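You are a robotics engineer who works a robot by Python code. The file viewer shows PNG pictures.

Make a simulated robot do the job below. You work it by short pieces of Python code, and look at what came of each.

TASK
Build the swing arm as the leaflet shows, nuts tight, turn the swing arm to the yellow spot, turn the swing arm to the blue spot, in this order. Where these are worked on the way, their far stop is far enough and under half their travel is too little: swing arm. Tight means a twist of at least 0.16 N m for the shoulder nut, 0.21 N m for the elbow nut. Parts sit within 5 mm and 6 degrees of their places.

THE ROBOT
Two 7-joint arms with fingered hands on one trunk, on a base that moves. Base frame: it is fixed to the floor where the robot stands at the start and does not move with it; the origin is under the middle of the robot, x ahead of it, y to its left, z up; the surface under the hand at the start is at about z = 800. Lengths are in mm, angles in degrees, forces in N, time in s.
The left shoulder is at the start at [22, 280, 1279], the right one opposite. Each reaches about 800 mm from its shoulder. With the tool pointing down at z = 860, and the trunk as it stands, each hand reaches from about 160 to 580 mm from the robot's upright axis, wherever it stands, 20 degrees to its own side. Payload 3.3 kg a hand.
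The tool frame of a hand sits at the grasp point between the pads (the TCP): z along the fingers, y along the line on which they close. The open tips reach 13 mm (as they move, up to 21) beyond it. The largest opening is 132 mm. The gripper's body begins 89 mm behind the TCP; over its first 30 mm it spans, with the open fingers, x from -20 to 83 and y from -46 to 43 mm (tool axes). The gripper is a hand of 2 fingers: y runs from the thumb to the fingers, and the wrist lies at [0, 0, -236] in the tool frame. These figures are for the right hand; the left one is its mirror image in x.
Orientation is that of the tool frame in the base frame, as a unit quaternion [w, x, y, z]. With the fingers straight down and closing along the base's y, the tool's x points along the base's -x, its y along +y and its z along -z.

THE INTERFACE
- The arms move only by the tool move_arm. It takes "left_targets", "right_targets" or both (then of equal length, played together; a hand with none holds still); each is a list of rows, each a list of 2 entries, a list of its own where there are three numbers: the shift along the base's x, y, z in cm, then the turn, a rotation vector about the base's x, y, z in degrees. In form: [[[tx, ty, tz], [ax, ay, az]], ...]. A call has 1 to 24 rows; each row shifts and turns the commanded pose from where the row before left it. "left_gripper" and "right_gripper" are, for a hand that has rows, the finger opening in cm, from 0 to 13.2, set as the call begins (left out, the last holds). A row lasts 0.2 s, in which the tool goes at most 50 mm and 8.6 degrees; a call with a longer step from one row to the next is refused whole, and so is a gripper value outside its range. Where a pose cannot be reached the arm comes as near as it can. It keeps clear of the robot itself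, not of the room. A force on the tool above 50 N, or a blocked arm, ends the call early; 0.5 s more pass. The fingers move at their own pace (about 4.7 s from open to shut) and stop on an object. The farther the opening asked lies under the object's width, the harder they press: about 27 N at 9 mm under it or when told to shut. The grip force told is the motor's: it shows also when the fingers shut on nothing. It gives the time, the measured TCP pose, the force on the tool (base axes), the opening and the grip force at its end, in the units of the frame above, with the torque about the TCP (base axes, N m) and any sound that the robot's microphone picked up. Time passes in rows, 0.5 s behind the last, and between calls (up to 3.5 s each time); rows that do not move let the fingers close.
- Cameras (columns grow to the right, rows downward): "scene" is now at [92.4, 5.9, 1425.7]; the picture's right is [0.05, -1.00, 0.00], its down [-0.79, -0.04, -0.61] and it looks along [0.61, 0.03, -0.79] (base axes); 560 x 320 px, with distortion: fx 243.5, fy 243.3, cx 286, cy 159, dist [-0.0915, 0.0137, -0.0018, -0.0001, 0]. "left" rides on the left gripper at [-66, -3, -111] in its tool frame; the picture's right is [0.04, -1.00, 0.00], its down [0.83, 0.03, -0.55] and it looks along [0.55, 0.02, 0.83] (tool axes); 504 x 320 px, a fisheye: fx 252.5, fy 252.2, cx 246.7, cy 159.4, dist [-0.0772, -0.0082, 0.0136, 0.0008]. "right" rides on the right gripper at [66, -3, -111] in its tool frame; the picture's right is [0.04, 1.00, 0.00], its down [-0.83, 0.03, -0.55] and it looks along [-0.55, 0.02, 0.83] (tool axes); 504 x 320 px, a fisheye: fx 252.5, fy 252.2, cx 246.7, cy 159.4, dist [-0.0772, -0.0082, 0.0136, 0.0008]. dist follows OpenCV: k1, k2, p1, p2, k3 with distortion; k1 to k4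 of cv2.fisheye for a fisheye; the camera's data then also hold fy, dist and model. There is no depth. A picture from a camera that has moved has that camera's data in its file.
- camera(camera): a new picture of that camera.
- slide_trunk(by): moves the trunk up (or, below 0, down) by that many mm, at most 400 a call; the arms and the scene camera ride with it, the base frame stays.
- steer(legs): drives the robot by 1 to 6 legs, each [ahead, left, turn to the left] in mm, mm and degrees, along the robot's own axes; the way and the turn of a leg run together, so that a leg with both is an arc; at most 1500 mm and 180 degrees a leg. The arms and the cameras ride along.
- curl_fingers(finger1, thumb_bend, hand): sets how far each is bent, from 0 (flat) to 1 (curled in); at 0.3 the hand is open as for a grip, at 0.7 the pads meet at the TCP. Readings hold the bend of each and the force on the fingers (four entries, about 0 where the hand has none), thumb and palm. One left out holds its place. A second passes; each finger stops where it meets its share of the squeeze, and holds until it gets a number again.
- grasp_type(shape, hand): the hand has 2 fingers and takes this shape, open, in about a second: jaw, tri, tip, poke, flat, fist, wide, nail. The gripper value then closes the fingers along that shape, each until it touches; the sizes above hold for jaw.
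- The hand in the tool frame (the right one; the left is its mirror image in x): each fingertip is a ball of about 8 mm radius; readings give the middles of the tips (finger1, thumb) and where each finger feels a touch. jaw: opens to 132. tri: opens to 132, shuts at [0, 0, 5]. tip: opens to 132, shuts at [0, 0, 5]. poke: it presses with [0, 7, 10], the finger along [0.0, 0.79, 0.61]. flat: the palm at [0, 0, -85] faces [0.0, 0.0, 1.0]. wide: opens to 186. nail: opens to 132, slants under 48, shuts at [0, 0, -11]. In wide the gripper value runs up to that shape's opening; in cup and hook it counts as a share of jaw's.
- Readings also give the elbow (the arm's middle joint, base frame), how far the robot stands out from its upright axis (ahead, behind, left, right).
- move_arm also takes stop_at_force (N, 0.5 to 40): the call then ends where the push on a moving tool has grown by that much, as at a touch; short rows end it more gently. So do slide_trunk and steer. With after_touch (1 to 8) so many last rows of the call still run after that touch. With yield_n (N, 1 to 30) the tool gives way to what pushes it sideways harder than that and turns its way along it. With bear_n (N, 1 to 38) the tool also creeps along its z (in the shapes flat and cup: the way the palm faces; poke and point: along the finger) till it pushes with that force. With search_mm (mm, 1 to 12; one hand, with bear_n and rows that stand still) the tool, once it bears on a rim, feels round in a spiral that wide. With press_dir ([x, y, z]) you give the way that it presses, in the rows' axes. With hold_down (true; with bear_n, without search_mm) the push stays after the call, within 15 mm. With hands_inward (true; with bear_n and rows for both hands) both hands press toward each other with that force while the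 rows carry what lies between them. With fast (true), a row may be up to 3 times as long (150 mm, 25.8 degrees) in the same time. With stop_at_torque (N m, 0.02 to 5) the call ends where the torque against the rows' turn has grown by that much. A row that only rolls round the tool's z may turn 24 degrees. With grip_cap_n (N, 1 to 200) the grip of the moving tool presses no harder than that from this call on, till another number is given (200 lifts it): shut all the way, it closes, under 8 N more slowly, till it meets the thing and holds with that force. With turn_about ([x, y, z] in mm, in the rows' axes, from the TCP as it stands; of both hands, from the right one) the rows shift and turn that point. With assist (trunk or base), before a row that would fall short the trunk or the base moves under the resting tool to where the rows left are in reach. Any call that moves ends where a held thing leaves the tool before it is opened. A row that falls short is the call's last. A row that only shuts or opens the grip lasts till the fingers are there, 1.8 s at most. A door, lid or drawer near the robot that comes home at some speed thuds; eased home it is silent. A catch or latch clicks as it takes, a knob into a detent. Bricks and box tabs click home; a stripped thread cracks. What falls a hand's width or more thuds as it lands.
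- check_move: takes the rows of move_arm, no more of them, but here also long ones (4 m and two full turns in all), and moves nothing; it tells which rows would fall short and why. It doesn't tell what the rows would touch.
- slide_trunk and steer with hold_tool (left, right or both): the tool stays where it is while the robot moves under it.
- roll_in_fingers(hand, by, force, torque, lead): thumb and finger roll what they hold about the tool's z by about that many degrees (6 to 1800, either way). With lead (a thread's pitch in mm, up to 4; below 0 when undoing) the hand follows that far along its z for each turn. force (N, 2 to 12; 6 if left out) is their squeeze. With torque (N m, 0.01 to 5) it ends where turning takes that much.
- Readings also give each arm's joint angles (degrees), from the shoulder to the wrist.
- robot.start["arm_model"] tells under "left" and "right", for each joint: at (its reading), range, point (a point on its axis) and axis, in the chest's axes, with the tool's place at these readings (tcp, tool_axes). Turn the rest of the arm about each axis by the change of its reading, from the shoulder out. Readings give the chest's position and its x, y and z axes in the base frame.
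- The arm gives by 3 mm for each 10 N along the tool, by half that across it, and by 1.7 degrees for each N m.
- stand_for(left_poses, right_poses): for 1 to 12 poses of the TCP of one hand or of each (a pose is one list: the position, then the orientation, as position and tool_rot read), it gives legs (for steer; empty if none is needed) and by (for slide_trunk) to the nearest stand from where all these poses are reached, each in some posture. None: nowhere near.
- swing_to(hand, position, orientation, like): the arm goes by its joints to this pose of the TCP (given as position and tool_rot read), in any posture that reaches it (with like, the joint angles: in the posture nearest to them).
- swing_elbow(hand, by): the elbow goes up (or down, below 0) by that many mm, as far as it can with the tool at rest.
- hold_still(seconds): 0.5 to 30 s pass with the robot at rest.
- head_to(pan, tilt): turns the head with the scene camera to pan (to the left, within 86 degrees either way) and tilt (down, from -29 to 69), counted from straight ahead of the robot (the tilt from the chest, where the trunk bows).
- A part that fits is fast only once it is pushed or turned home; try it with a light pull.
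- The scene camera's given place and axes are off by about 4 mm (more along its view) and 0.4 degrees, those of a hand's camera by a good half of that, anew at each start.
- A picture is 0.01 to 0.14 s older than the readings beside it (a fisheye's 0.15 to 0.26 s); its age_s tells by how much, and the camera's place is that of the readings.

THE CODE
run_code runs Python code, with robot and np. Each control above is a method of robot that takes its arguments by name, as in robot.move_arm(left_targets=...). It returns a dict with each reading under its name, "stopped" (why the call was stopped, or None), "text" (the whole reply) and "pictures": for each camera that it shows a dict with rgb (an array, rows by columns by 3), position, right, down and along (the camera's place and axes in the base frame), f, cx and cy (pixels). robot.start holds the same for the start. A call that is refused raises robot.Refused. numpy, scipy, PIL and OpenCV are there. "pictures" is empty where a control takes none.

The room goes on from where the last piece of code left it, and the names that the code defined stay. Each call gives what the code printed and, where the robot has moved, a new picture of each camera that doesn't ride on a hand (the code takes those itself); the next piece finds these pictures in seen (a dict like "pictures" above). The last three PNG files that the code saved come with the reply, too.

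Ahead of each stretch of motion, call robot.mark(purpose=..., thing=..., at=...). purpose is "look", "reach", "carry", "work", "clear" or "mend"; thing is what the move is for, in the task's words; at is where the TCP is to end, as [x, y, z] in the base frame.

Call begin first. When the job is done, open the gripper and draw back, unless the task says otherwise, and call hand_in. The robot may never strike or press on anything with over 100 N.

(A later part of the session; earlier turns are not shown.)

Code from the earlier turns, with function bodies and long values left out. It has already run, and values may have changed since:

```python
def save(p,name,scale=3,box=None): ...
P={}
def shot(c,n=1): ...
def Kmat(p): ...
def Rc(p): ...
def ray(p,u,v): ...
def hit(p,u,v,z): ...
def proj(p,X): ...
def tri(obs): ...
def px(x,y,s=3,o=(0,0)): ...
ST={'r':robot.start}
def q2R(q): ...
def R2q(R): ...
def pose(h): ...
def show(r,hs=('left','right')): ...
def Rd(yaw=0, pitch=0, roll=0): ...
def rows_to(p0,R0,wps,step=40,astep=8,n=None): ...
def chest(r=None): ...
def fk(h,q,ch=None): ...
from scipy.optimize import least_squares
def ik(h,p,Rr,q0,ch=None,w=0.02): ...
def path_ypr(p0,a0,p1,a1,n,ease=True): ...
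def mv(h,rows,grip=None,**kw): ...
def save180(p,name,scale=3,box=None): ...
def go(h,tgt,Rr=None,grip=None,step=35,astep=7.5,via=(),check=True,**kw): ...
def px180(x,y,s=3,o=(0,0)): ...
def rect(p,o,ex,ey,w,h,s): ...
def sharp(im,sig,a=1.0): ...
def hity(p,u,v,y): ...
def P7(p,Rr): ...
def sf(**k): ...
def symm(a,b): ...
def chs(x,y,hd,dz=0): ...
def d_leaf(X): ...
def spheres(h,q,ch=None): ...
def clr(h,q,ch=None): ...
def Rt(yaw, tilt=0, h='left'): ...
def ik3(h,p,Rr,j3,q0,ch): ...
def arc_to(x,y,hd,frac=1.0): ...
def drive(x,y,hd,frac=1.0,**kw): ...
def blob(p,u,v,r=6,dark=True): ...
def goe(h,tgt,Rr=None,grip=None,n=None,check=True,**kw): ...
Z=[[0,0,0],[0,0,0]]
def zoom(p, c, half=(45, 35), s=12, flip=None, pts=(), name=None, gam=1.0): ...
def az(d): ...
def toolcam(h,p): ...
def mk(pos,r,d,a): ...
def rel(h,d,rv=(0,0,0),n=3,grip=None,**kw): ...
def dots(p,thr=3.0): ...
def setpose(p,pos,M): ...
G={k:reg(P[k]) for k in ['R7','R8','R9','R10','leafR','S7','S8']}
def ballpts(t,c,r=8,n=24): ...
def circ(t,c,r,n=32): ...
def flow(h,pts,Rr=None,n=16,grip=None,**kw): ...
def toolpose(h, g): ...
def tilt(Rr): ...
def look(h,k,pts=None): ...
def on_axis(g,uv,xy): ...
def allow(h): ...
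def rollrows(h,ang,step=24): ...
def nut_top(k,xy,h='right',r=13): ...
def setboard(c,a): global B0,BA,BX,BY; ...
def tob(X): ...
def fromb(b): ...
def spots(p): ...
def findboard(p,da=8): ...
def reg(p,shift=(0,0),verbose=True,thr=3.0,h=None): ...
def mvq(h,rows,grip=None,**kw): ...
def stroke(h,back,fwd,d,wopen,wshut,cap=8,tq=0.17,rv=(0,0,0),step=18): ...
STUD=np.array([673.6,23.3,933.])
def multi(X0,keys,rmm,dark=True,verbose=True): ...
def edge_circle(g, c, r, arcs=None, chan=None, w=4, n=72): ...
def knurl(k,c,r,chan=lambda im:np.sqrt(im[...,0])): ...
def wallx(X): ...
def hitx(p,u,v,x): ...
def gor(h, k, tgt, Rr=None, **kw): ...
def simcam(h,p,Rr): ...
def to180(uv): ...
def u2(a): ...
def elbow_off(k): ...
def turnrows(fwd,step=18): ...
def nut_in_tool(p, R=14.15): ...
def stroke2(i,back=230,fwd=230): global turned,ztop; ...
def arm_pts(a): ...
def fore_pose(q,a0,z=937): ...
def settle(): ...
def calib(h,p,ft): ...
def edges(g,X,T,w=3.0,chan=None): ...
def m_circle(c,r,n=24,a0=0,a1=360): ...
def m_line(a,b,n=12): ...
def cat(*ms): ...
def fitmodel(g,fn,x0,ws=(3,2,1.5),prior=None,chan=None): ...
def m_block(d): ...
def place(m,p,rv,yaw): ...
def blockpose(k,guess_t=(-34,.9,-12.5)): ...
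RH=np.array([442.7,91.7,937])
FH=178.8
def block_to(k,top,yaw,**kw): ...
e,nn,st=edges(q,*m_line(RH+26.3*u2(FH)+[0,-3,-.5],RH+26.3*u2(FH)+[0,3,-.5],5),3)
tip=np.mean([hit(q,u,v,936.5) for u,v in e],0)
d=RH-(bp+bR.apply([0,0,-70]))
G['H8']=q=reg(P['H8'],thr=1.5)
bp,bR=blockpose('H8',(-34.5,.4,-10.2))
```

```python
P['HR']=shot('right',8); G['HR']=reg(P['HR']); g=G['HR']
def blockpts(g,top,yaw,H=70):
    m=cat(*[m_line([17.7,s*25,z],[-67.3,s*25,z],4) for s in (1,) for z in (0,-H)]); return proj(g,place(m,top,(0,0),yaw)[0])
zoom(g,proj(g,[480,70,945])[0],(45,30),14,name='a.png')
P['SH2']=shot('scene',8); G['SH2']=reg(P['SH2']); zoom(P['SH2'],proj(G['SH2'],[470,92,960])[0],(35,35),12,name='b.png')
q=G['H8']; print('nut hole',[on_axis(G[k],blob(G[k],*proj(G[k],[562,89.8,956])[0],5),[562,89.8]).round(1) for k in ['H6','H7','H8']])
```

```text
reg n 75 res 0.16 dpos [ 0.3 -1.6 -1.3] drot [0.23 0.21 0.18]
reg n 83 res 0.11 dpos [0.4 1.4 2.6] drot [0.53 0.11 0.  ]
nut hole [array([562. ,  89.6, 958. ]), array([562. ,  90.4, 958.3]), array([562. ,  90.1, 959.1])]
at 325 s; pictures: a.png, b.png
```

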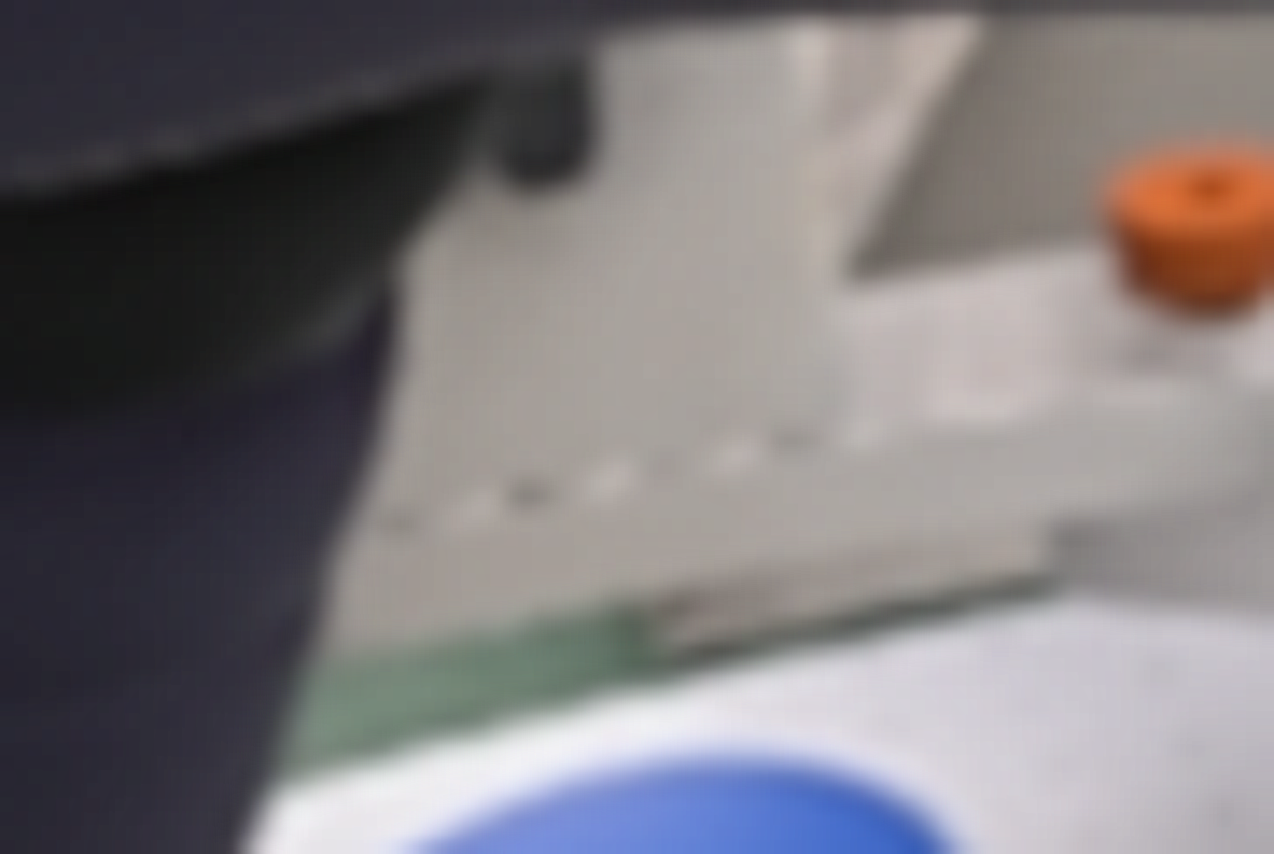

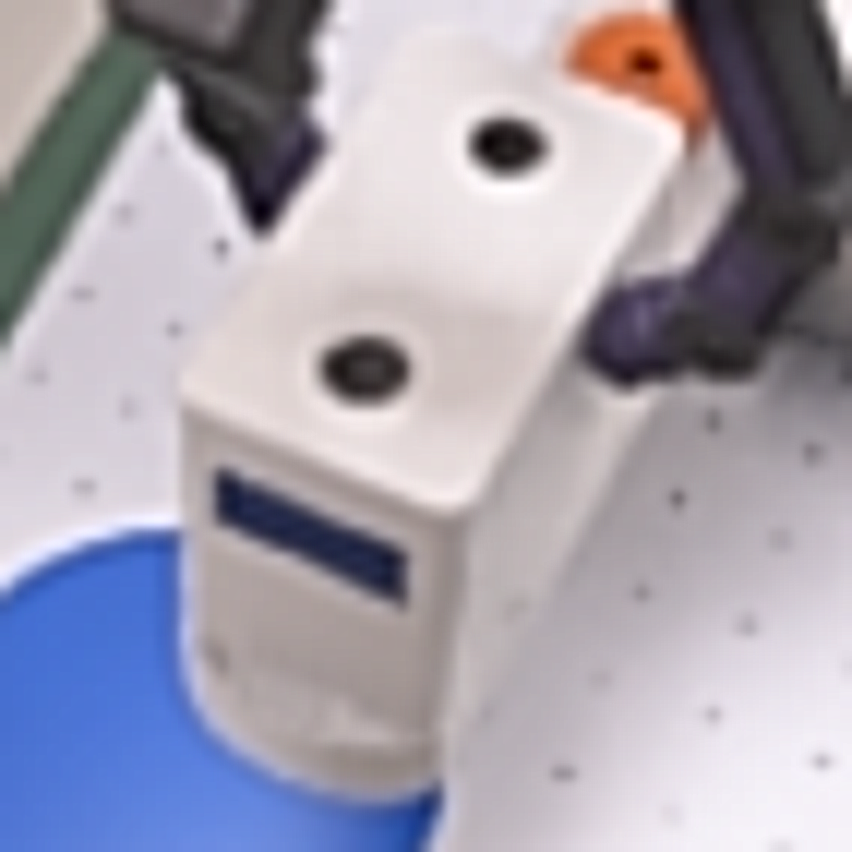

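```python
tp,tR=toolpose('left',G['H8']); ta=STUD-tp; ta[2]=0
robot.mark(purpose='mend',thing='swing arm',at=[496,133,1000])
r=mv('left',[[[0,0,-.1],[0,0,-.5]]]+[[[0,0,0],[0,0,-1.3]]]*8+[[[0,0,0],[0,0,-.5]]]*3,turn_about=list(map(float,ta)),stop_at_force=8)
settle(); P['H9']=shot('left',6); G['H9']=q=reg(P['H9'],thr=1.5); bp,bR=blockpose('H9',(-34.5,.4,-10.2)); print(az(bp-STUD),np.linalg.norm((bp-STUD)[:2]),az(RH-STUD))
save180(q,'a.png',2)
```

```text
t 327.3 stopped: None {'left_touch': [[0.2, 26.2, 4.2], [-0.7, -24.4, 4.5]], "left joints allow a turn about the tool's z of": [250.0, -120.0]}
   left [493.8, 131.3, 1000.2] [-0.002, 0.993, -0.117, -0.01] F [0.1, -0.7, -3.2] T [0.0, -0.02, 0.01] w 46.0 g 26.8 q [118.8, -2.4, -116.0, 82.1, -67.5, 31.9, 55.4]
reg n 52 res 0.07 dpos [ 3.5 -1.5 -0.2] drot [-0.22  0.14  0.13]
H9 block [ 462.28  139.52 1009.93    0.7    -0.27  166.52] 0.11 in tool [-34.57   0.49  -9.66] tilt in tool [-1.36  0.78]
151.1902748720051 241.17078985426244 163.49901815253367
at 328 s; pictures: scene, a.png
```

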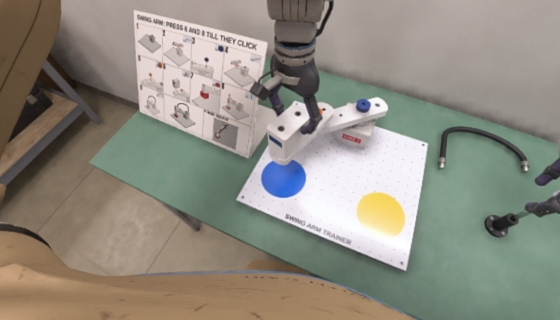

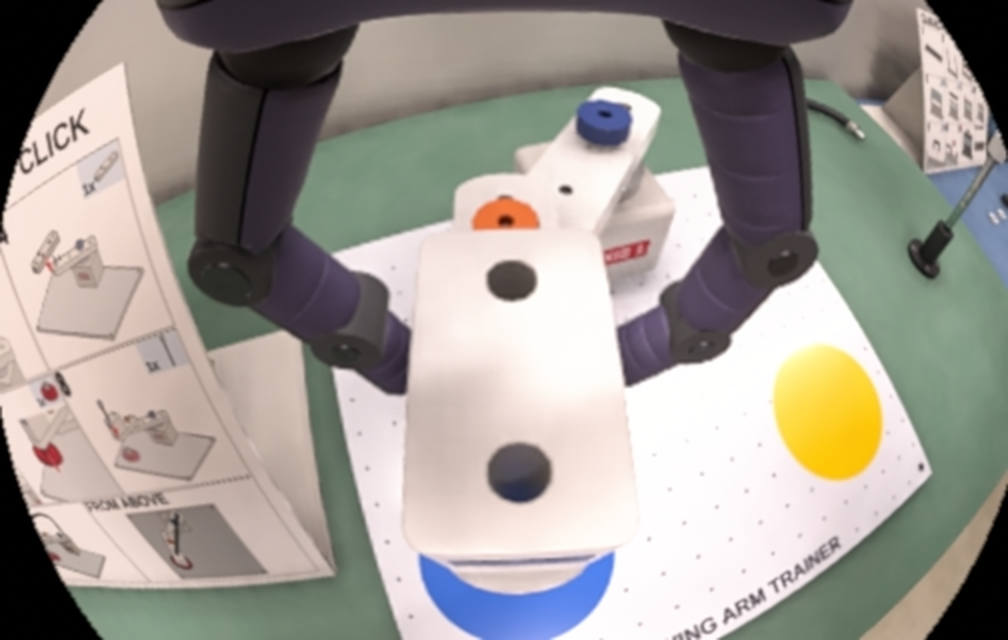

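```python
RH=np.array([462.5,140.0,937.5]); FH=166.5
for k in ['R3','R2']: 
    try: G[k]=reg(P[k])
    except Exception as ex: print(k,'no reg')
FT=multi([754,615,844],['R6','R2','O13','F5'],5)
q=G['R6']; za=zoom(q,px180(1012,282),(32,26),16,name='a.png',pts=np.r_[circ(q,FT,17.5,24),circ(q,[*FT[:2],816],46,40),circ(q,[*FT[:2],801],46,40),circ(q,[*FT[:2],826],17.5,24)])
seedsL=[[100,50,-125,80,-60,20,100],[80,90,-100,60,-60,-20,140],[60,90,-100,60,-60,-20,-160]]
for st in [(118,250,-55,0),(118,250,-55,60),(118,300,-55,30),(118,180,-55,30),(118,280,-45,0)]:
    ch=chs(*st); print(st)
    for j3 in (-140,-115,-90):
        q_,e=ik3('left',[754,615,838],Rt(-87,42),j3,seedsL[0],ch); print('   pick',q_,e,clr('left',q_,ch))
    q_,e=ik3('left',[754,560,1130],Rt(-100,42),-120,seedsL[0],ch); print('   up',q_,e,clr('left',q_,ch))
    q_,e=ik3('left',[462,140,849],Rt(180,42),-120,[60,50,-100,100,-30,-30,60],ch); print('   place',q_,e,clr('left',q_,ch))
```

```text
reg n 15 res 0.07 dpos [1.6 2.6 1. ] drot [-0.04 -0.02  0.13]
reg n 12 res 0.07 dpos [-1.1  1.7  2.6] drot [0.12 0.51 0.11]
[745.6 611.5 841.9] [[6.0, -3.6], [3.7, 1.5], [-4.6, 8.4], [-1.3, -9.0]]
(118, 250, -55, 0)
   pick [  74.   67. -140.   59.  -64.    1.  149.] 0.0 66
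   pick [  61.   70. -115.   55.  -72.   -8.  141.] 0.0 64
   pick [ 47.  71. -90.  52. -77. -18. 135.] 0.0 58
   up [  95.   57. -147.    2.  -84.   14.   82.] 151.6 148
   place [  30.   27.  -85.  115.    2. -115.   39.] 26.2 11
(118, 250, -55, 60)
   pick [  56.   55. -140.   42.  -54.   14.  153.] 0.0 51
   pick [  47.   56. -115.   33.  -63.    3.  138.] 0.0 50
   pick [ 40.  56. -90.  26. -68. -11. 125.] 0.0 51
   up [ 106.   66. -147.   43.  -84.    2.  113.] 120.0 189
   place [  39.   16. -109.   97.   36. -115.   27.] 0.2 65
(118, 300, -55, 30)
   pick [  68.   56. -140.   52.  -63.    8.  154.] 0.0 60
   pick [  58.   59. -115.   46.  -72.   -4.  144.] 0.0 60
   pick [ 48.  60. -90.  40. -78. -18. 135.] 0.0 58
   up [ 113.   63. -147.   51.  -84.    1.  119.] 144.7 194
   place [  34.   14.  -87.   95.    9. -115.   33.] 2.3 57
(118, 180, -55, 30)
   pick [  57.   67. -140.   48.  -50.   10.  147.] 0.0 54
   pick [  46.   69. -115.   42.  -58.    1.  136.] 0.0 57
   pick [ 34.  69. -90.  38. -64.  -9. 125.] 0.0 52
   up [  92.   64. -147.    2.  -84.   16.   79.] 112.5 169
   place [  29.   33.  -97.  119.    2. -115.   51.] 16.8 18
(118, 280, -45, 0)
   pick [  73.   44. -140.   41.  -71.   10.  144.] 0.0 39
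   pick [  66.   46. -115.   31.  -79.   -7.  131.] 0.0 38
   pick [ 60.  47. -90.  24. -82. -26. 121.] 0.0 36
   up [ 127.   57. -147.   68.  -84.   -1.  124.] 124.0 164
   place [  36.   10.  -87.   98.    3. -115.   29.] 5.8 61
at 328 s; pictures: a.png
```

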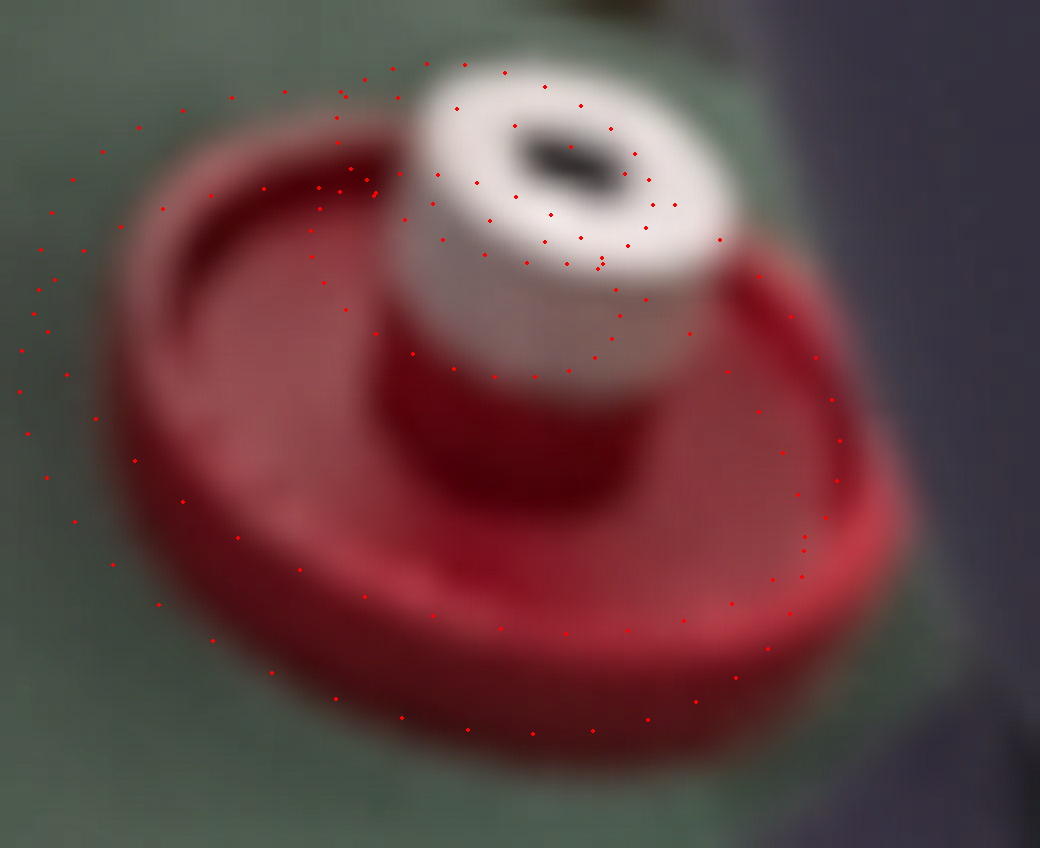

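```python
FT=np.array([754,615,844.])
for st in [(116,320,-55,50),(116,330,-48,40),(115,350,-45,20),(115,350,-40,20),(114,370,-45,40)]:
    ch=chs(*st); print(st,fk('left',np.zeros(7),ch)[2][1].round())
    for j3 in (-140,-100):
        q_,e=ik3('left',[754,612,840],Rt(-87,38),j3,seedsL[0],ch); print('   pick',q_,e,clr('left',q_,ch))
    for p_,R_ in [([750,560,1000],Rt(-100,20)),([730,480,1145],Rt(-110,0)),([620,430,1145],Rt(-130,0)),([620,330,1145],Rt(-150,15)),([500,280,1100],Rt(-170,20))]:
        q_,e=ik3('left',p_,R_,-140,[130,50,-135,100,-75,20,130],ch); print('   via',p_,q_,e,clr('left',q_,ch))
```

```text
(116, 320, -55, 50) [ 359.  464. 1328.]
   pick [  67.   54. -140.   51.  -60.   11.  156.] 0.0 64
   pick [  52.   58. -100.   40.  -73.   -9.  137.] 0.0 70
   via [750, 560, 1000] [ 124.   80. -147.   83.  -84.   -5.  137.] 24.3 104
   via [730, 480, 1145] [ 138.   70. -147.   76.  -84.   19.  124.] 108.2 157
   via [620, 430, 1145] [ 162.   59. -147.  144.  -84.   25.  172.] 59.0 130
   via [620, 330, 1145] [ 150.   49. -140.  134.  -80.   20.  153.] 0.0 131
   via [500, 280, 1100] [ 150.    6. -147.  144.  -40.   13.  172.] 15.6 149
(116, 330, -48, 40) [ 340.  503. 1318.]
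   pick [  68.   41. -140.   36.  -66.   16.  149.] 0.0 50
   pick [  57.   37. -101.   10.  -76.   -9.  121.] 0.3 37
   via [750, 560, 1000] [ 121.   71. -141.   87.  -84.   -2.  141.] 0.0 90
   via [730, 480, 1145] [ 146.   64. -147.   88.  -84.   21.  132.] 49.0 155
   via [620, 430, 1145] [ 161.   62. -147.  126.  -84.   27.  148.] 11.7 133
   via [620, 330, 1145] [ 146.   35. -140.  122.  -71.   23.  148.] 0.0 133
   via [500, 280, 1100] [ 149.    1. -140.  139.  -42.   14.  172.] 0.0 156
(115, 350, -45, 20) [ 329.  534. 1298.]
   pick [  63.   27. -140.   10.  -75.   25.  135.] 0.0 11
   pick [  64.   31. -122.   14.  -78.    7.  130.] 2.1 26
   via [750, 560, 1000] [ 119.   60. -140.   84.  -83.    4.  143.] 0.0 90
   via [730, 480, 1145] [ 148.   57. -147.   88.  -84.   26.  134.] 19.1 161
   via [620, 430, 1145] [ 155.   56. -140.  118.  -83.   31.  144.] 0.0 138
   via [620, 330, 1145] [ 145.   26. -140.  113.  -68.   29.  144.] 0.0 131
   via [500, 280, 1100] [ 152.   -2. -140.  131.  -39.   21.  166.] 0.0 157
(115, 350, -40, 20) [ 312.  552. 1298.]
   pick [  68.   24. -147.   19.  -71.   26.  142.] 7.9 14
   pick [  68.   24. -147.   19.  -71.   26.  142.] 7.9 14
   via [750, 560, 1000] [ 114.   49. -140.   77.  -79.   10.  142.] 0.0 87
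   via [730, 480, 1145] [ 139.   47. -144.   77.  -84.   33.  127.] 0.0 168
   via [620, 430, 1145] [ 150.   47. -140.  113.  -75.   33.  143.] 0.0 138
   via [620, 330, 1145] [ 143.   18. -140.  106.  -64.   31.  141.] 0.0 135
   via [500, 280, 1100] [ 151.   -7. -140.  125.  -37.   23.  162.] 0.0 155
(114, 370, -45, 40) [ 328.  554. 1318.]
   pick [  64.   26. -147.   18.  -69.   28.  146.] 5.0 17
   pick [  64.   26. -147.   18.  -69.   28.  146.] 5.0 17
   via [750, 560, 1000] [ 114.   56. -140.   82.  -79.    6.  146.] 0.0 88
   via [730, 480, 1145] [ 143.   55. -145.   85.  -84.   28.  133.] 0.0 169
   via [620, 430, 1145] [ 150.   54. -140.  118.  -77.   28.  148.] 0.0 136
   via [620, 330, 1145] [ 141.   23. -140.  110.  -66.   27.  146.] 0.0 134
   via [500, 280, 1100] [ 146.   -5. -140.  126.  -41.   19.  166.] 0.0 155
at 328 s; pictures: none, as the robot has not moved
```

```python
path=[([754,612,840],-87),([760,600,900],-92),([768,585,970],-105),([772,560,1050],-125),([760,520,1120],-145),([700,460,1150],-160),([600,400,1145],-170),([520,350,1130],-175)]
for st in [(116,290,-55,30),(116,280,-52,10)]:
    ch=chs(*st); print(st)
    for j3 in (-138,-110):
      q0=seedsL[0]
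      for p_,yw in path:
        q0,e=ik3('left',p_,Rt(yw,38),j3,q0,ch); print('   ',p_,q0,e,clr('left',q0,ch))
ch=chs(125,-20,15,20)
for yw in (170,190):
  for j3 in (-110,-70,-30): q_,e=ik3('left',[462,140,851],Rt(yw,38),j3,[60,30,-100,100,-30,-30,60],ch); print('place',yw,q_,e,clr('left',q_,ch))
```

```text
(116, 290, -55, 30)
    [754, 612, 840] [  70.   62. -138.   56.  -61.    6.  152.] 0.0 71
    [760, 600, 900] [  88.   71. -138.   71.  -73.   -7.  147.] 0.0 91
    [768, 585, 970] [ 112.   77. -147.   84.  -84.  -17.  140.] 13.3 94
    [772, 560, 1050] [ 119.   75. -147.   82.  -84.  -19.  119.] 79.3 113
    [760, 520, 1120] [ 131.   74. -147.   84.  -84.  -18.   99.] 133.5 119
    [700, 460, 1150] [ 147.   31. -147.  144.  -84.   17.  163.] 114.7 112
    [600, 400, 1145] [ 158.   41. -147.  144.  -84.   23.  144.] 70.0 133
    [520, 350, 1130] [ 157.   -6. -147.  144.  -45.   31.  172.] 78.2 157
    [754, 612, 840] [  58.   65. -110.   51.  -71.   -6.  141.] 0.0 73
    [760, 600, 900] [  71.   75. -110.   68.  -81.  -16.  142.] 0.0 92
    [768, 585, 970] [ 112.   77. -147.   84.  -84.  -17.  140.] 13.3 94
    [772, 560, 1050] [ 119.   75. -147.   82.  -84.  -19.  119.] 79.3 113
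    [760, 520, 1120] [ 131.   74. -147.   84.  -84.  -18.   99.] 133.5 119
    [700, 460, 1150] [ 147.   31. -147.  144.  -84.   17.  163.] 114.7 112
    [600, 400, 1145] [ 158.   41. -147.  144.  -84.   23.  144.] 70.0 133
    [520, 350, 1130] [ 157.   -6. -147.  144.  -45.   31.  172.] 78.2 157
(116, 280, -52, 10)
    [754, 612, 840] [  76.   61. -138.   57.  -66.    4.  149.] 0.0 71
    [760, 600, 900] [  93.   69. -138.   71.  -77.   -7.  145.] 0.0 92
    [768, 585, 970] [ 113.   73. -147.   81.  -84.  -14.  137.] 20.0 98
    [772, 560, 1050] [ 123.   73. -147.   80.  -84.  -17.  114.] 81.6 117
    [760, 520, 1120] [ 136.   71. -147.   83.  -84.  -15.   95.] 130.1 126
    [700, 460, 1150] [ 154.   31. -147.  144.  -84.   17.  156.] 105.8 119
    [600, 400, 1145] [ 165.   41. -147.  144.  -84.   24.  137.] 61.5 138
    [520, 350, 1130] [ 164.   -7. -147.  144.  -41.   33.  169.] 73.9 160
    [754, 612, 840] [  63.   64. -110.   51.  -75.   -9.  139.] 0.0 67
    [760, 600, 900] [  79.   73. -115.   68.  -84.  -16.  141.] 0.1 91
    [768, 585, 970] [ 113.   73. -147.   81.  -84.  -14.  137.] 20.0 98
    [772, 560, 1050] [ 123.   73. -147.   80.  -84.  -17.  114.] 81.6 117
    [760, 520, 1120] [ 136.   71. -147.   83.  -84.  -15.   95.] 130.1 126
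    [700, 460, 1150] [ 154.   31. -147.  144.  -84.   17.  156.] 105.8 119
    [600, 400, 1145] [ 165.   41. -147.  144.  -84.   24.  137.] 61.5 138
    [520, 350, 1130] [ 164.   -7. -147.  144.  -41.   33.  169.] 73.9 160
place 170 [  62.   21. -110.  109.  -27.  -63.   28.] 0.0 118
place 170 [ 23.  25. -70. 109.  -3. -68. -36.] 0.0 112
place 170 [ -10.   -7.  -32.  108.   28.  -62. -118.] 0.0 111
place 190 [  65.    1. -110.   98.  -76.  -66.   95.] 0.0 129
place 190 [ 42.  14. -84. 102. -50. -82.  39.] 0.2 132
place 190 [ 42.  14. -83. 102. -50. -83.  39.] 0.7 129
at 328 s; pictures: none, as the robot has not moved
```

```python
path=[([470,60,1130],-200,0),([600,220,1130],-160,0),([690,300,1115],-135,0),([750,380,1040],-110,10),([760,470,960],-95,25),([757,560,900],-88,38),([754,612,840],-87,38)]
for st in [(116,290,-54,10)]:
    ch=chs(*st); print(st)
    for j3 in (-138,-115):
      q0=[140,10,-135,110,-60,30,100]
      for p_,yw,tl in path:
        q0,e=ik3('left',p_,Rt(yw,tl),j3,q0,ch); print('   ',p_,q0,e,clr('left',q0,ch))
```

```text
(116, 290, -54, 10)
    [470, 60, 1130] [ 141.    4. -138.   98.  -41.   45.  125.] 0.0 250
    [600, 220, 1130] [ 147.   42. -138.  115.  -70.   33.  135.] 0.0 125
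    [690, 300, 1115] [ 149.   58. -144.  103.  -84.   26.  131.] 0.0 120
    [750, 380, 1040] [ 137.   64. -147.   93.  -84.   12.  143.] 5.7 99
    [760, 470, 960] [ 116.   66. -143.   84.  -84.    2.  152.] 0.0 94
    [757, 560, 900] [  91.   64. -138.   69.  -79.   -1.  153.] 0.0 96
    [754, 612, 840] [  76.   64. -138.   60.  -65.    3.  150.] 0.0 73
    [470, 60, 1130] [ 128.   12. -115.   93.  -72.   36.  112.] 0.0 249
    [600, 220, 1130] [ 137.   48. -121.  113.  -84.   29.  132.] 0.0 126
    [690, 300, 1115] [ 149.   58. -144.  103.  -84.   26.  131.] 0.1 120
    [750, 380, 1040] [ 137.   64. -147.   93.  -84.   12.  143.] 5.7 99
    [760, 470, 960] [ 116.   66. -143.   84.  -84.    1.  152.] 0.1 95
    [757, 560, 900] [  85.   66. -126.   67.  -84.   -6.  150.] 0.1 95
    [754, 612, 840] [  65.   67. -115.   56.  -73.   -7.  143.] 0.0 73
at 328 s; pictures: none, as the robot has not moved
```

```python
robot.mark(purpose='clear',thing='head block',at=[494,150,1125])
r=mv('left',[[[0,0,-.08],[0,0,0]]]+[Z]*3+[[[0,0,.5],[0,0,0]],[[0,0,1.5],[0,0,0]],[[0,0,2],[0,0,0]],[[0,1,1.8],[0,0,4]],[[0,1,.8],[0,0,4]]],grip=58)
tp,tR=look('left','H10'); save180(P['H10'],'a.png',2)
r=show(robot.slide_trunk(by=60),'left')
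robot.mark(purpose='reach',thing='red foot',at=[754,612,840])
r=drive(115,290,-54)
robot.mark(purpose='look',thing='red foot',at=[754,612,840])
r=show(robot.head_to(pan=55,tilt=48),'left')
```

```text
t 330.6 stopped: None {"left joints allow a turn about the tool's z of": [250.0, -120.0]}
   left [494.5, 152.7, 1066.6] [0.0, 0.999, -0.048, -0.009] F [0.4, -1.0, 0.4] T [-0.03, 0.01, -0.01] w 57.7 g 0.0 q [128.2, -0.4, -117.9, 80.9, -69.1, 41.6, 58.7]
  heading off 1.5
reg n 63 res 0.09 dpos [ 4.7 -6.4 -3.9] drot [-0.05  0.13 -0.16]
H10 tool [ 495.9  147.4 1061.6] tilt [-1.06  0.18] yaw 172.76
t 331.9 stopped: None {}
   left [496.7, 152.8, 1124.8] [-0.002, 0.999, -0.049, -0.01] F [0.2, -0.7, -0.4] T [0.02, -0.01, 0.02] w 57.7 g 0.0 q [120.6, 0.4, -106.5, 75.0, -83.7, 33.8, 50.9]
t 335.8 stopped: None {'cut short': 'leg 1'}
   left [430.2, 3.7, 1126.8] [-0.007, 0.791, -0.611, -0.007] F [0.4, 0.2, -1.0] T [0.0, -0.01, -0.01] w 57.7 g 0.1 q [120.7, 0.5, -106.5, 75.0, -83.7, 33.9, 50.8]
   right [15.3, -164.4, 1103.0] [-0.001, -0.03, 1.0, 0.0] F [-0.1, -0.3, -0.5] T [0.0, 0.02, 0.01] w 45.3 g 0.0 q [134.4, 53.9, -116.3, 127.0, -83.8, 25.8, 10.8]
   leg [-125.  331.  -70.] base [116.7, 285.9, -54.4] chest [117.5, 278.3, 1288.2]
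t 337.3 stopped: None {}
   left [430.0, 3.4, 1126.7] [-0.007, 0.791, -0.611, -0.007] F [1.0, -0.1, 0.2] T [-0.01, -0.02, -0.02] w 57.7 g 0.0 q [120.7, 0.4, -106.5, 75.0, -83.7, 33.9, 50.8]
at 337 s; pictures: scene, a.png
```

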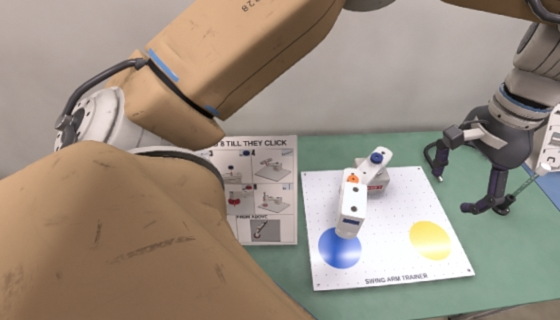

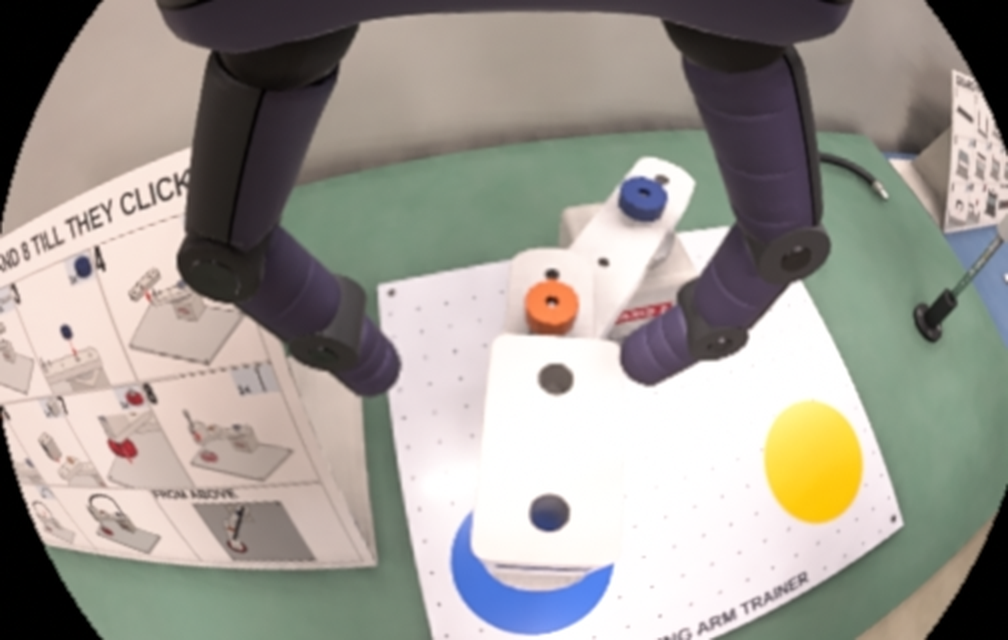

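```python
from scipy.interpolate import PchipInterpolator
def pose_rows(h,wps,n,start):
    # wps: (pos,yaw,lean); start: (yaw,lean) of the present pose
    p0,R0=pose(h); Q=np.array([[*p0,*start]]+[[*p,y,t] for p,y,t in wps],float); D=np.diff(Q,axis=0)
    s=np.r_[0,np.cumsum(np.maximum(np.linalg.norm(D[:,:3],axis=1),4.5*np.linalg.norm(D[:,3:],axis=1)))]; s/=s[-1]
    u=np.linspace(0,1,n+1)[1:]; u=0.5*u+0.5*(3*u*u-2*u**3); X=PchipInterpolator(s,Q)(u)
    return rows_to(p0,R0,[(x[:3],Rt(x[3],x[4],h)) for x in X],n=1)
def run(h,rows,grip=None,**kw):
    c=robot.check_move(**{h+'_targets':rows})['text']
    if not c.startswith('every'): print('NOT MOVED',c); raise RuntimeError('short')
    r=mv(h,rows,grip,**kw); print('   leaflet clearance',clr(h,r[h+'_joint angles']),'elbow',r[h+'_elbow']); return r
robot.mark(purpose='reach',thing='red foot',at=[754,612,840])
rows=pose_rows('left',[([610,170,1125],185,0),([715,280,1095],230,0),([755,370,1010],255,10)],24,(104.7,0))
r=run('left',rows,grip=52)
P['T1']=shot('left',4); save180(P['T1'],'a.png',2)
```

```text
t 343.2 stopped: None {"left joints allow a turn about the tool's z of": [320.0, -20.0]}
   left [755.6, 371.0, 1009.2] [-0.057, 0.789, 0.607, 0.071] F [-0.8, -0.5, -0.5] T [0.01, 0.03, -0.01] w 52.3 g 0.0 q [132.8, 65.7, -146.9, 91.5, -81.3, 10.2, 147.7]
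   leaflet clearance 91 elbow [633.3, 486.2, 1362.3]
at 343 s; pictures: scene, a.png
```

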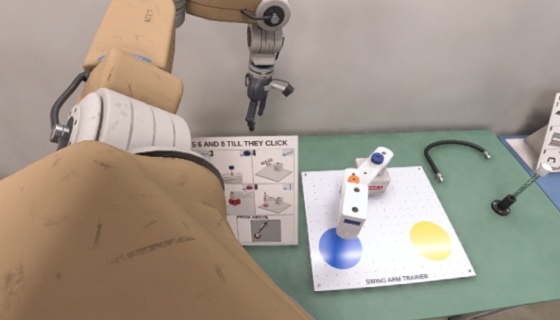

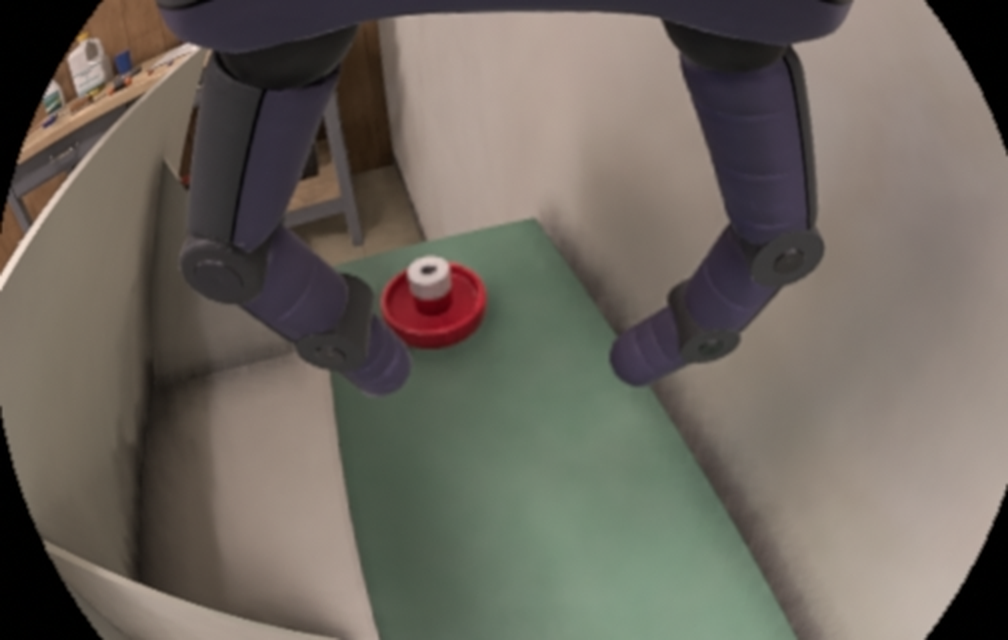

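```python
print(hit(P['T1'],*px180(429,270,2),844))
rows=pose_rows('left',[([757,480,930],266,27),([755,570,868],272,38)],13,(255,10))
r=run('left',rows); settle()
P['T2']=shot('left',5); save180(P['T2'],'a.png')
```

```text
[753.382 606.86  844.   ]
t 346.5 stopped: None {"left joints allow a turn about the tool's z of": [320.0, -20.0]}
   left [756.4, 570.0, 867.7] [-0.231, 0.659, 0.679, 0.226] F [0.5, -0.4, -0.1] T [-0.01, 0.02, -0.01] w 52.3 g 0.1 q [81.4, 66.8, -130.6, 66.1, -75.5, -4.3, 150.2]
   leaflet clearance 90 elbow [641.2, 475.3, 1249.8]
at 347 s; pictures: scene, a.png
```

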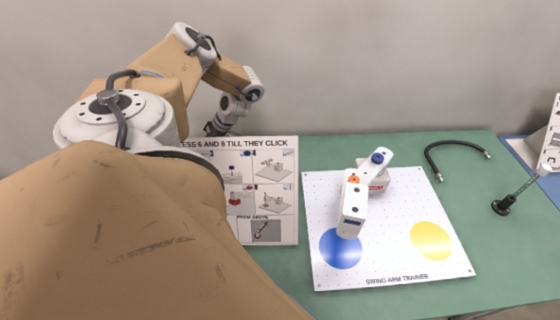

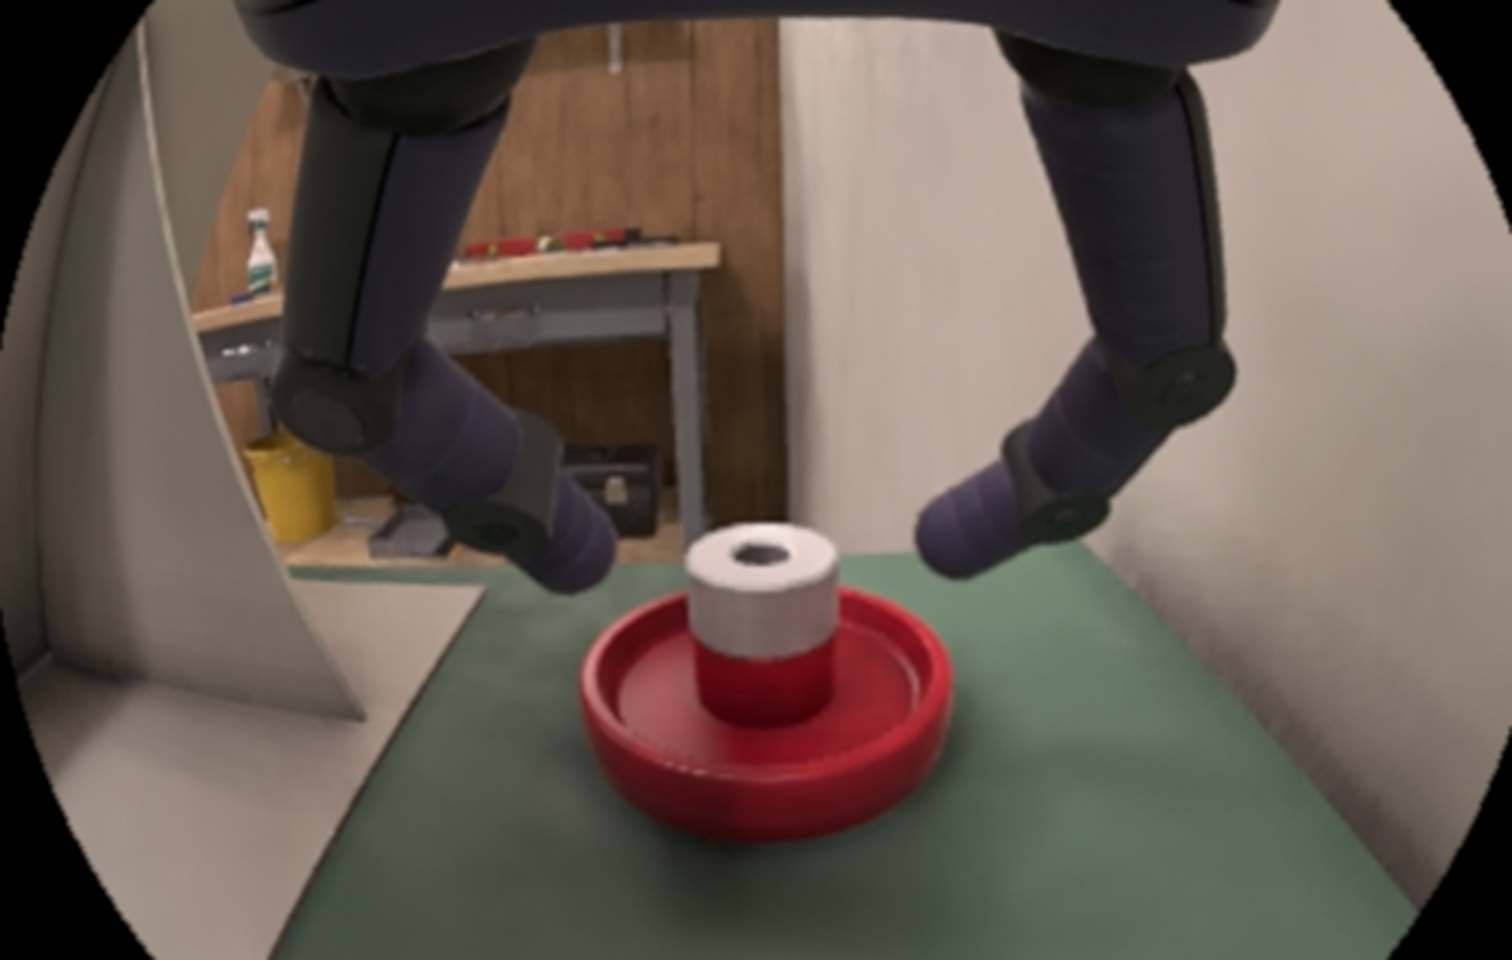

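```python
q=G['R6']; x,res=fitmodel(q,lambda x:cat(m_circle([x[0],x[1],801.5],x[2],20,-150,-30),m_circle([x[0],x[1],x[4]],x[3],24),m_circle([x[0],x[1],817],x[2],10,130,180)),[754,615,45,17.5,845],chan=lambda im:np.sqrt(im[...,1])); print(x,res)
pp,R0=pose('left'); g=simcam('left',pp,R0); g['rgb']=P['T2']['rgb']; G['T2']=g
def ang(g,a,b): return np.arccos(ray(g,*px180(*a))@ray(g,*px180(*b)))
print('dish half angle',ang(g,(580,690),(954,680))/2,'collar',ang(g,(686,562),(840,556))/2,'hole',ang(g,(732,554),(790,553))/2)
print('front bottom',hit(g,*px180(770,843),801),'cam',g['position'])
d=ray(g,*px180(761.5,553.5))
for z in (843,845,847): X=hit(g,*px180(761.5,553.5),z); L=np.linalg.norm(X-g['position']); print(X,L,L*np.sin(ang(g,(686,562),(840,556))/2),np.linalg.norm(X-[0,0,27]-g['position'])*np.sin(ang(g,(580,690),(954,680))/2))
```

```text
[755.247 606.893  43.037  17.076 848.892] 0.09782564123230755
dish half angle 0.24644899049506258 collar 0.10171362303349456 hole 0.03826307812970176
front bottom [755.5   559.967 801.   ] cam [757.717 451.282 916.885]
[754.625 614.304 843.   ] 179.01101411711252 18.176479655590562 46.77693519110433
[754.709 609.892 845.   ] 174.165379157402 17.68446196775167 45.60480172750444
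[754.793 605.479 847.   ] 169.31974419769145 17.192444279912777 44.43319897915855
at 347 s; pictures: none, as the robot has not moved
```

```python
r=goe('left',[754.9,602.6,841],Rt(272,38),grip=46,n=5); settle()
pp,R0=pose('left'); g=simcam('left',pp,R0); g['rgb']=shot('left',5)['rgb']; G['T3']=g
def m_foot(c,rc=17.2,rd=44.4,az0=-88):
    return cat(m_circle([0,0,0],rc,24),m_circle([0,0,0],6.5,12),m_circle([0,0,-45.5],rd,14,az0-50,az0+50))
h=blob(g,*proj(g,[754.8,605.5,846.5])[0],15); print(tri([(g,*h),(G['T2'],*blob(G['T2'],*px180(761.5,553.5),12))]),hit(g,*h,846.5))
X=hit(g,*h,846.5)
za=zoom(g,px180(765,620),(90,70),7,name='a.png',pts=np.r_[circ(g,X,17.2),circ(g,X-[0,0,18],17.2),circ(g,X-[0,0,45.5],44.4,48),circ(g,X-[0,0,27],44.4,48)])
print([(pp+R0.apply(f)).round(1) for f in ST['r']['left_fingertips']],clr('left',ST['r']['left_joint angles']))
```

```text
t 348.3 stopped: None {"left joints allow a turn about the tool's z of": [320.0, -30.0]}
   left [753.1, 602.3, 841.8] [-0.232, 0.657, 0.682, 0.224] F [-0.8, 0.5, 0.2] T [0.02, 0.03, -0.03] w 44.0 g 0.1 q [70.6, 68.0, -124.2, 60.9, -70.5, -4.8, 146.4]
(array([754.1, 596.8, 855.3]), [array([-0.5, -0. ]), array([0.4, 0. ])]) [753.477 624.761 846.5  ]
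[array([783.8, 608.1, 837.1]), array([721.8, 604.2, 837.3])] 75
at 349 s; pictures: scene, a.png
```

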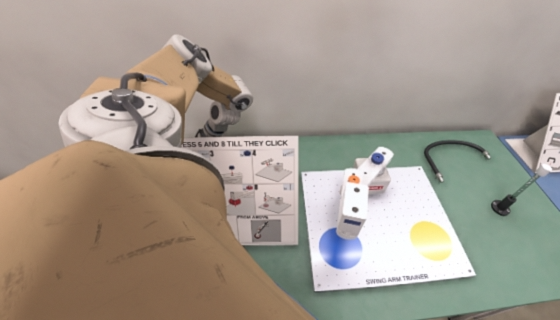

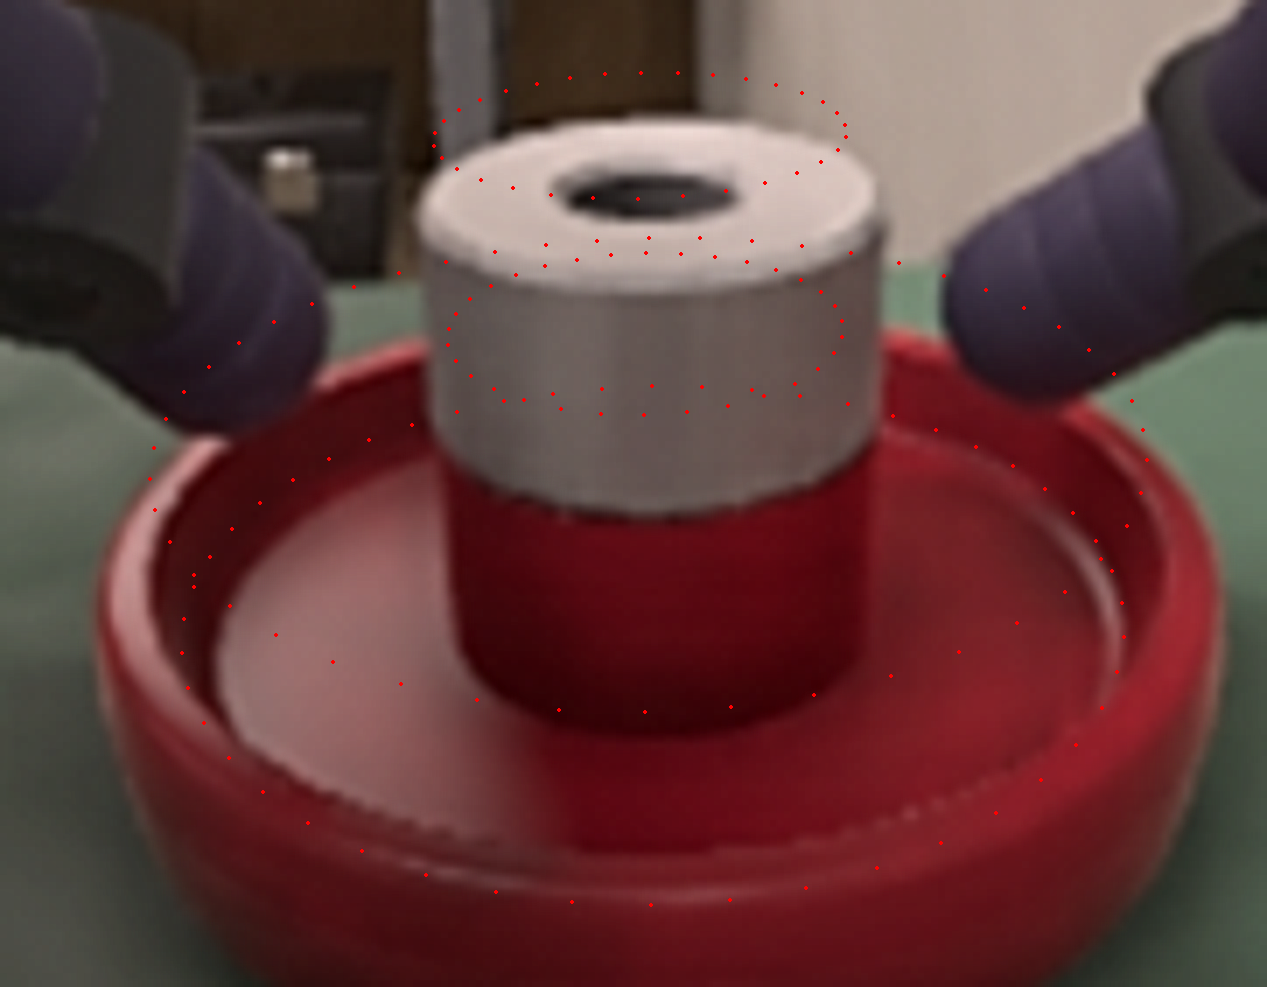

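```python
def angz(g,a,b): return np.arccos(ray(g,*a)@ray(g,*b))/2
def resid(x):
    c=x[:3]; out=[]
    for g_,hole,col,dish in [(G['T2'],px180(761.5,553.5),(px180(686,562),px180(840,556)),(px180(580,690),px180(954,680))),(G['T3'],za(648,195),(za(418,215),za(886,205)),(za(95,610),za(1225,580)))]:
        out+=list(proj(g_,c)[0]-hole)
        out.append(252*(np.arcsin(x[3]/np.linalg.norm(c-[0,0,1]-g_['position']))-angz(g_,*col)))
        uv=circ(g_,c-[0,0,29],x[4],360); out.append(3*((uv[:,0].max()-uv[:,0].min())-abs(dish[0][0]-dish[1][0])))
    return out
s=least_squares(resid,[754.8,605.5,846.5,17.3,44.4]); print(s.x,s.fun.round(2)); X=s.x[:3]
za=zoom(g,px180(765,660),(90,80),6,name='a.png',pts=np.r_[circ(g,X,s.x[3]),circ(g,X-[0,0,18],s.x[3]),circ(g,X-[0,0,45.5],s.x[4],48),circ(g,X-[0,0,29],s.x[4],48)])
```

```text
[754.455 604.226 847.834  16.969  44.749] [ 0.55  0.35 -0.17 -0.04 -0.42 -0.27  0.13  0.03]
at 349 s; pictures: a.png
```

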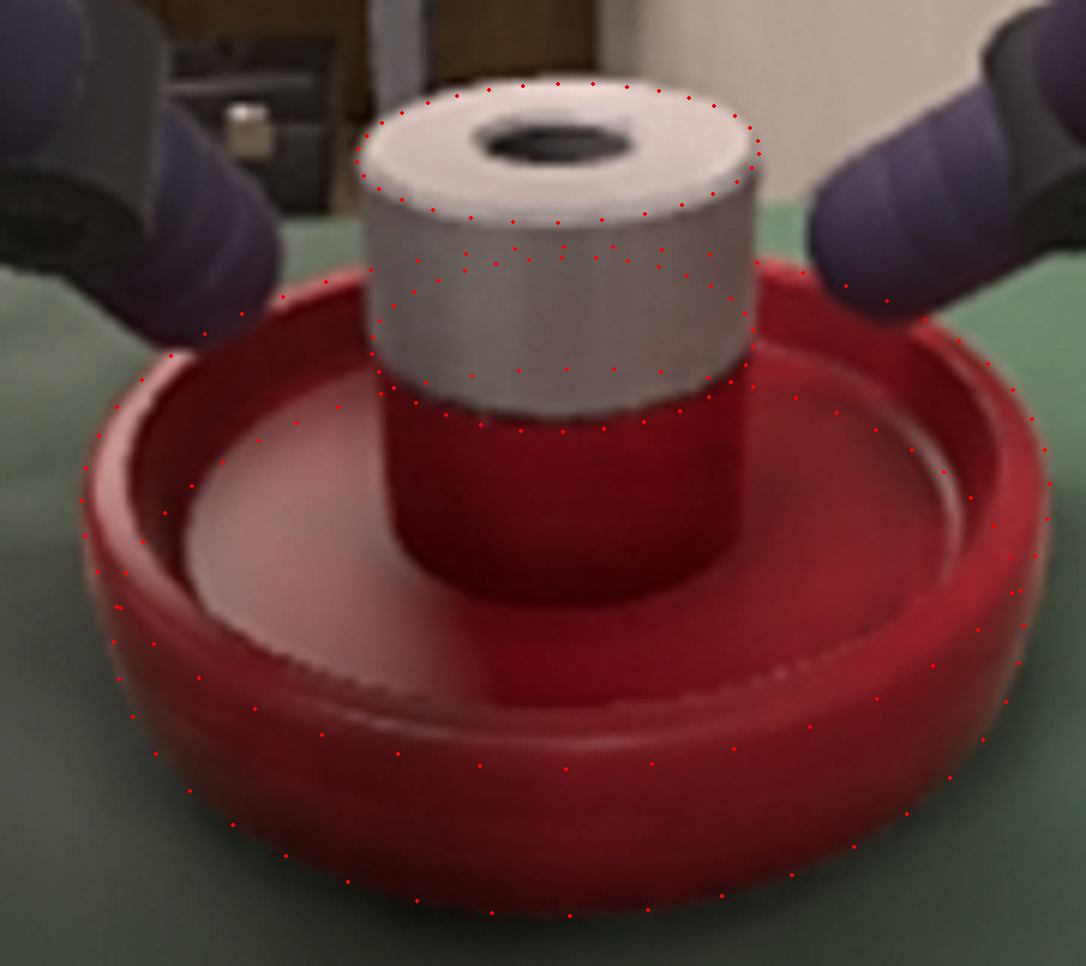

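```python
r=mv('left',[[[.15,-.12,.2],[0,0,0]]]+[Z]*7,grip=18,grip_cap_n=16)
P['T4']=shot('left',5); RT4=pose('left')
robot.mark(purpose='carry',thing='red foot',at=[459,140,853])
rows=pose_rows('left',[([756,585,885],272,38),([760,480,935],268,34)],10,(272,38))
r=run('left',rows)
P['T5']=shot('left',5); save180(P['T4'],'a.png',2); save180(P['T5'],'b.png',2)
```

```text
t 350.5 stopped: None {'left_mean force': [-0.05, -0.1, 0.09], 'left_touch': [[0.3, 17.9, 6.4], [-0.4, -16.6, 4.3]], 'right_mean force': [-0.17, -0.06, 0.02], "left joints allow a turn about the tool's z of": [320.0, -30.0]}
   left [755.0, 601.8, 843.1] [-0.232, 0.657, 0.682, 0.224] F [0.2, -0.2, 0.0] T [-0.01, -0.02, 0.0] w 28.0 g 16.4 q [71.1, 68.3, -124.1, 61.2, -70.9, -5.1, 146.3]
t 352.9 stopped: None {'left_touch': [[1.2, 18.1, 5.4], [-0.8, -15.5, 4.5]], "left joints allow a turn about the tool's z of": [330.0, -10.0]}
   left [759.8, 479.3, 934.8] [-0.207, 0.687, 0.663, 0.212] F [0.0, 0.0, -1.0] T [-0.01, 0.02, 0.03] w 28.0 g 16.3 q [101.9, 60.3, -139.4, 75.8, -84.9, 1.4, 155.9]
   leaflet clearance 91 elbow [647.4, 441.4, 1301.2]
at 353 s; pictures: scene, a.png, b.png
```

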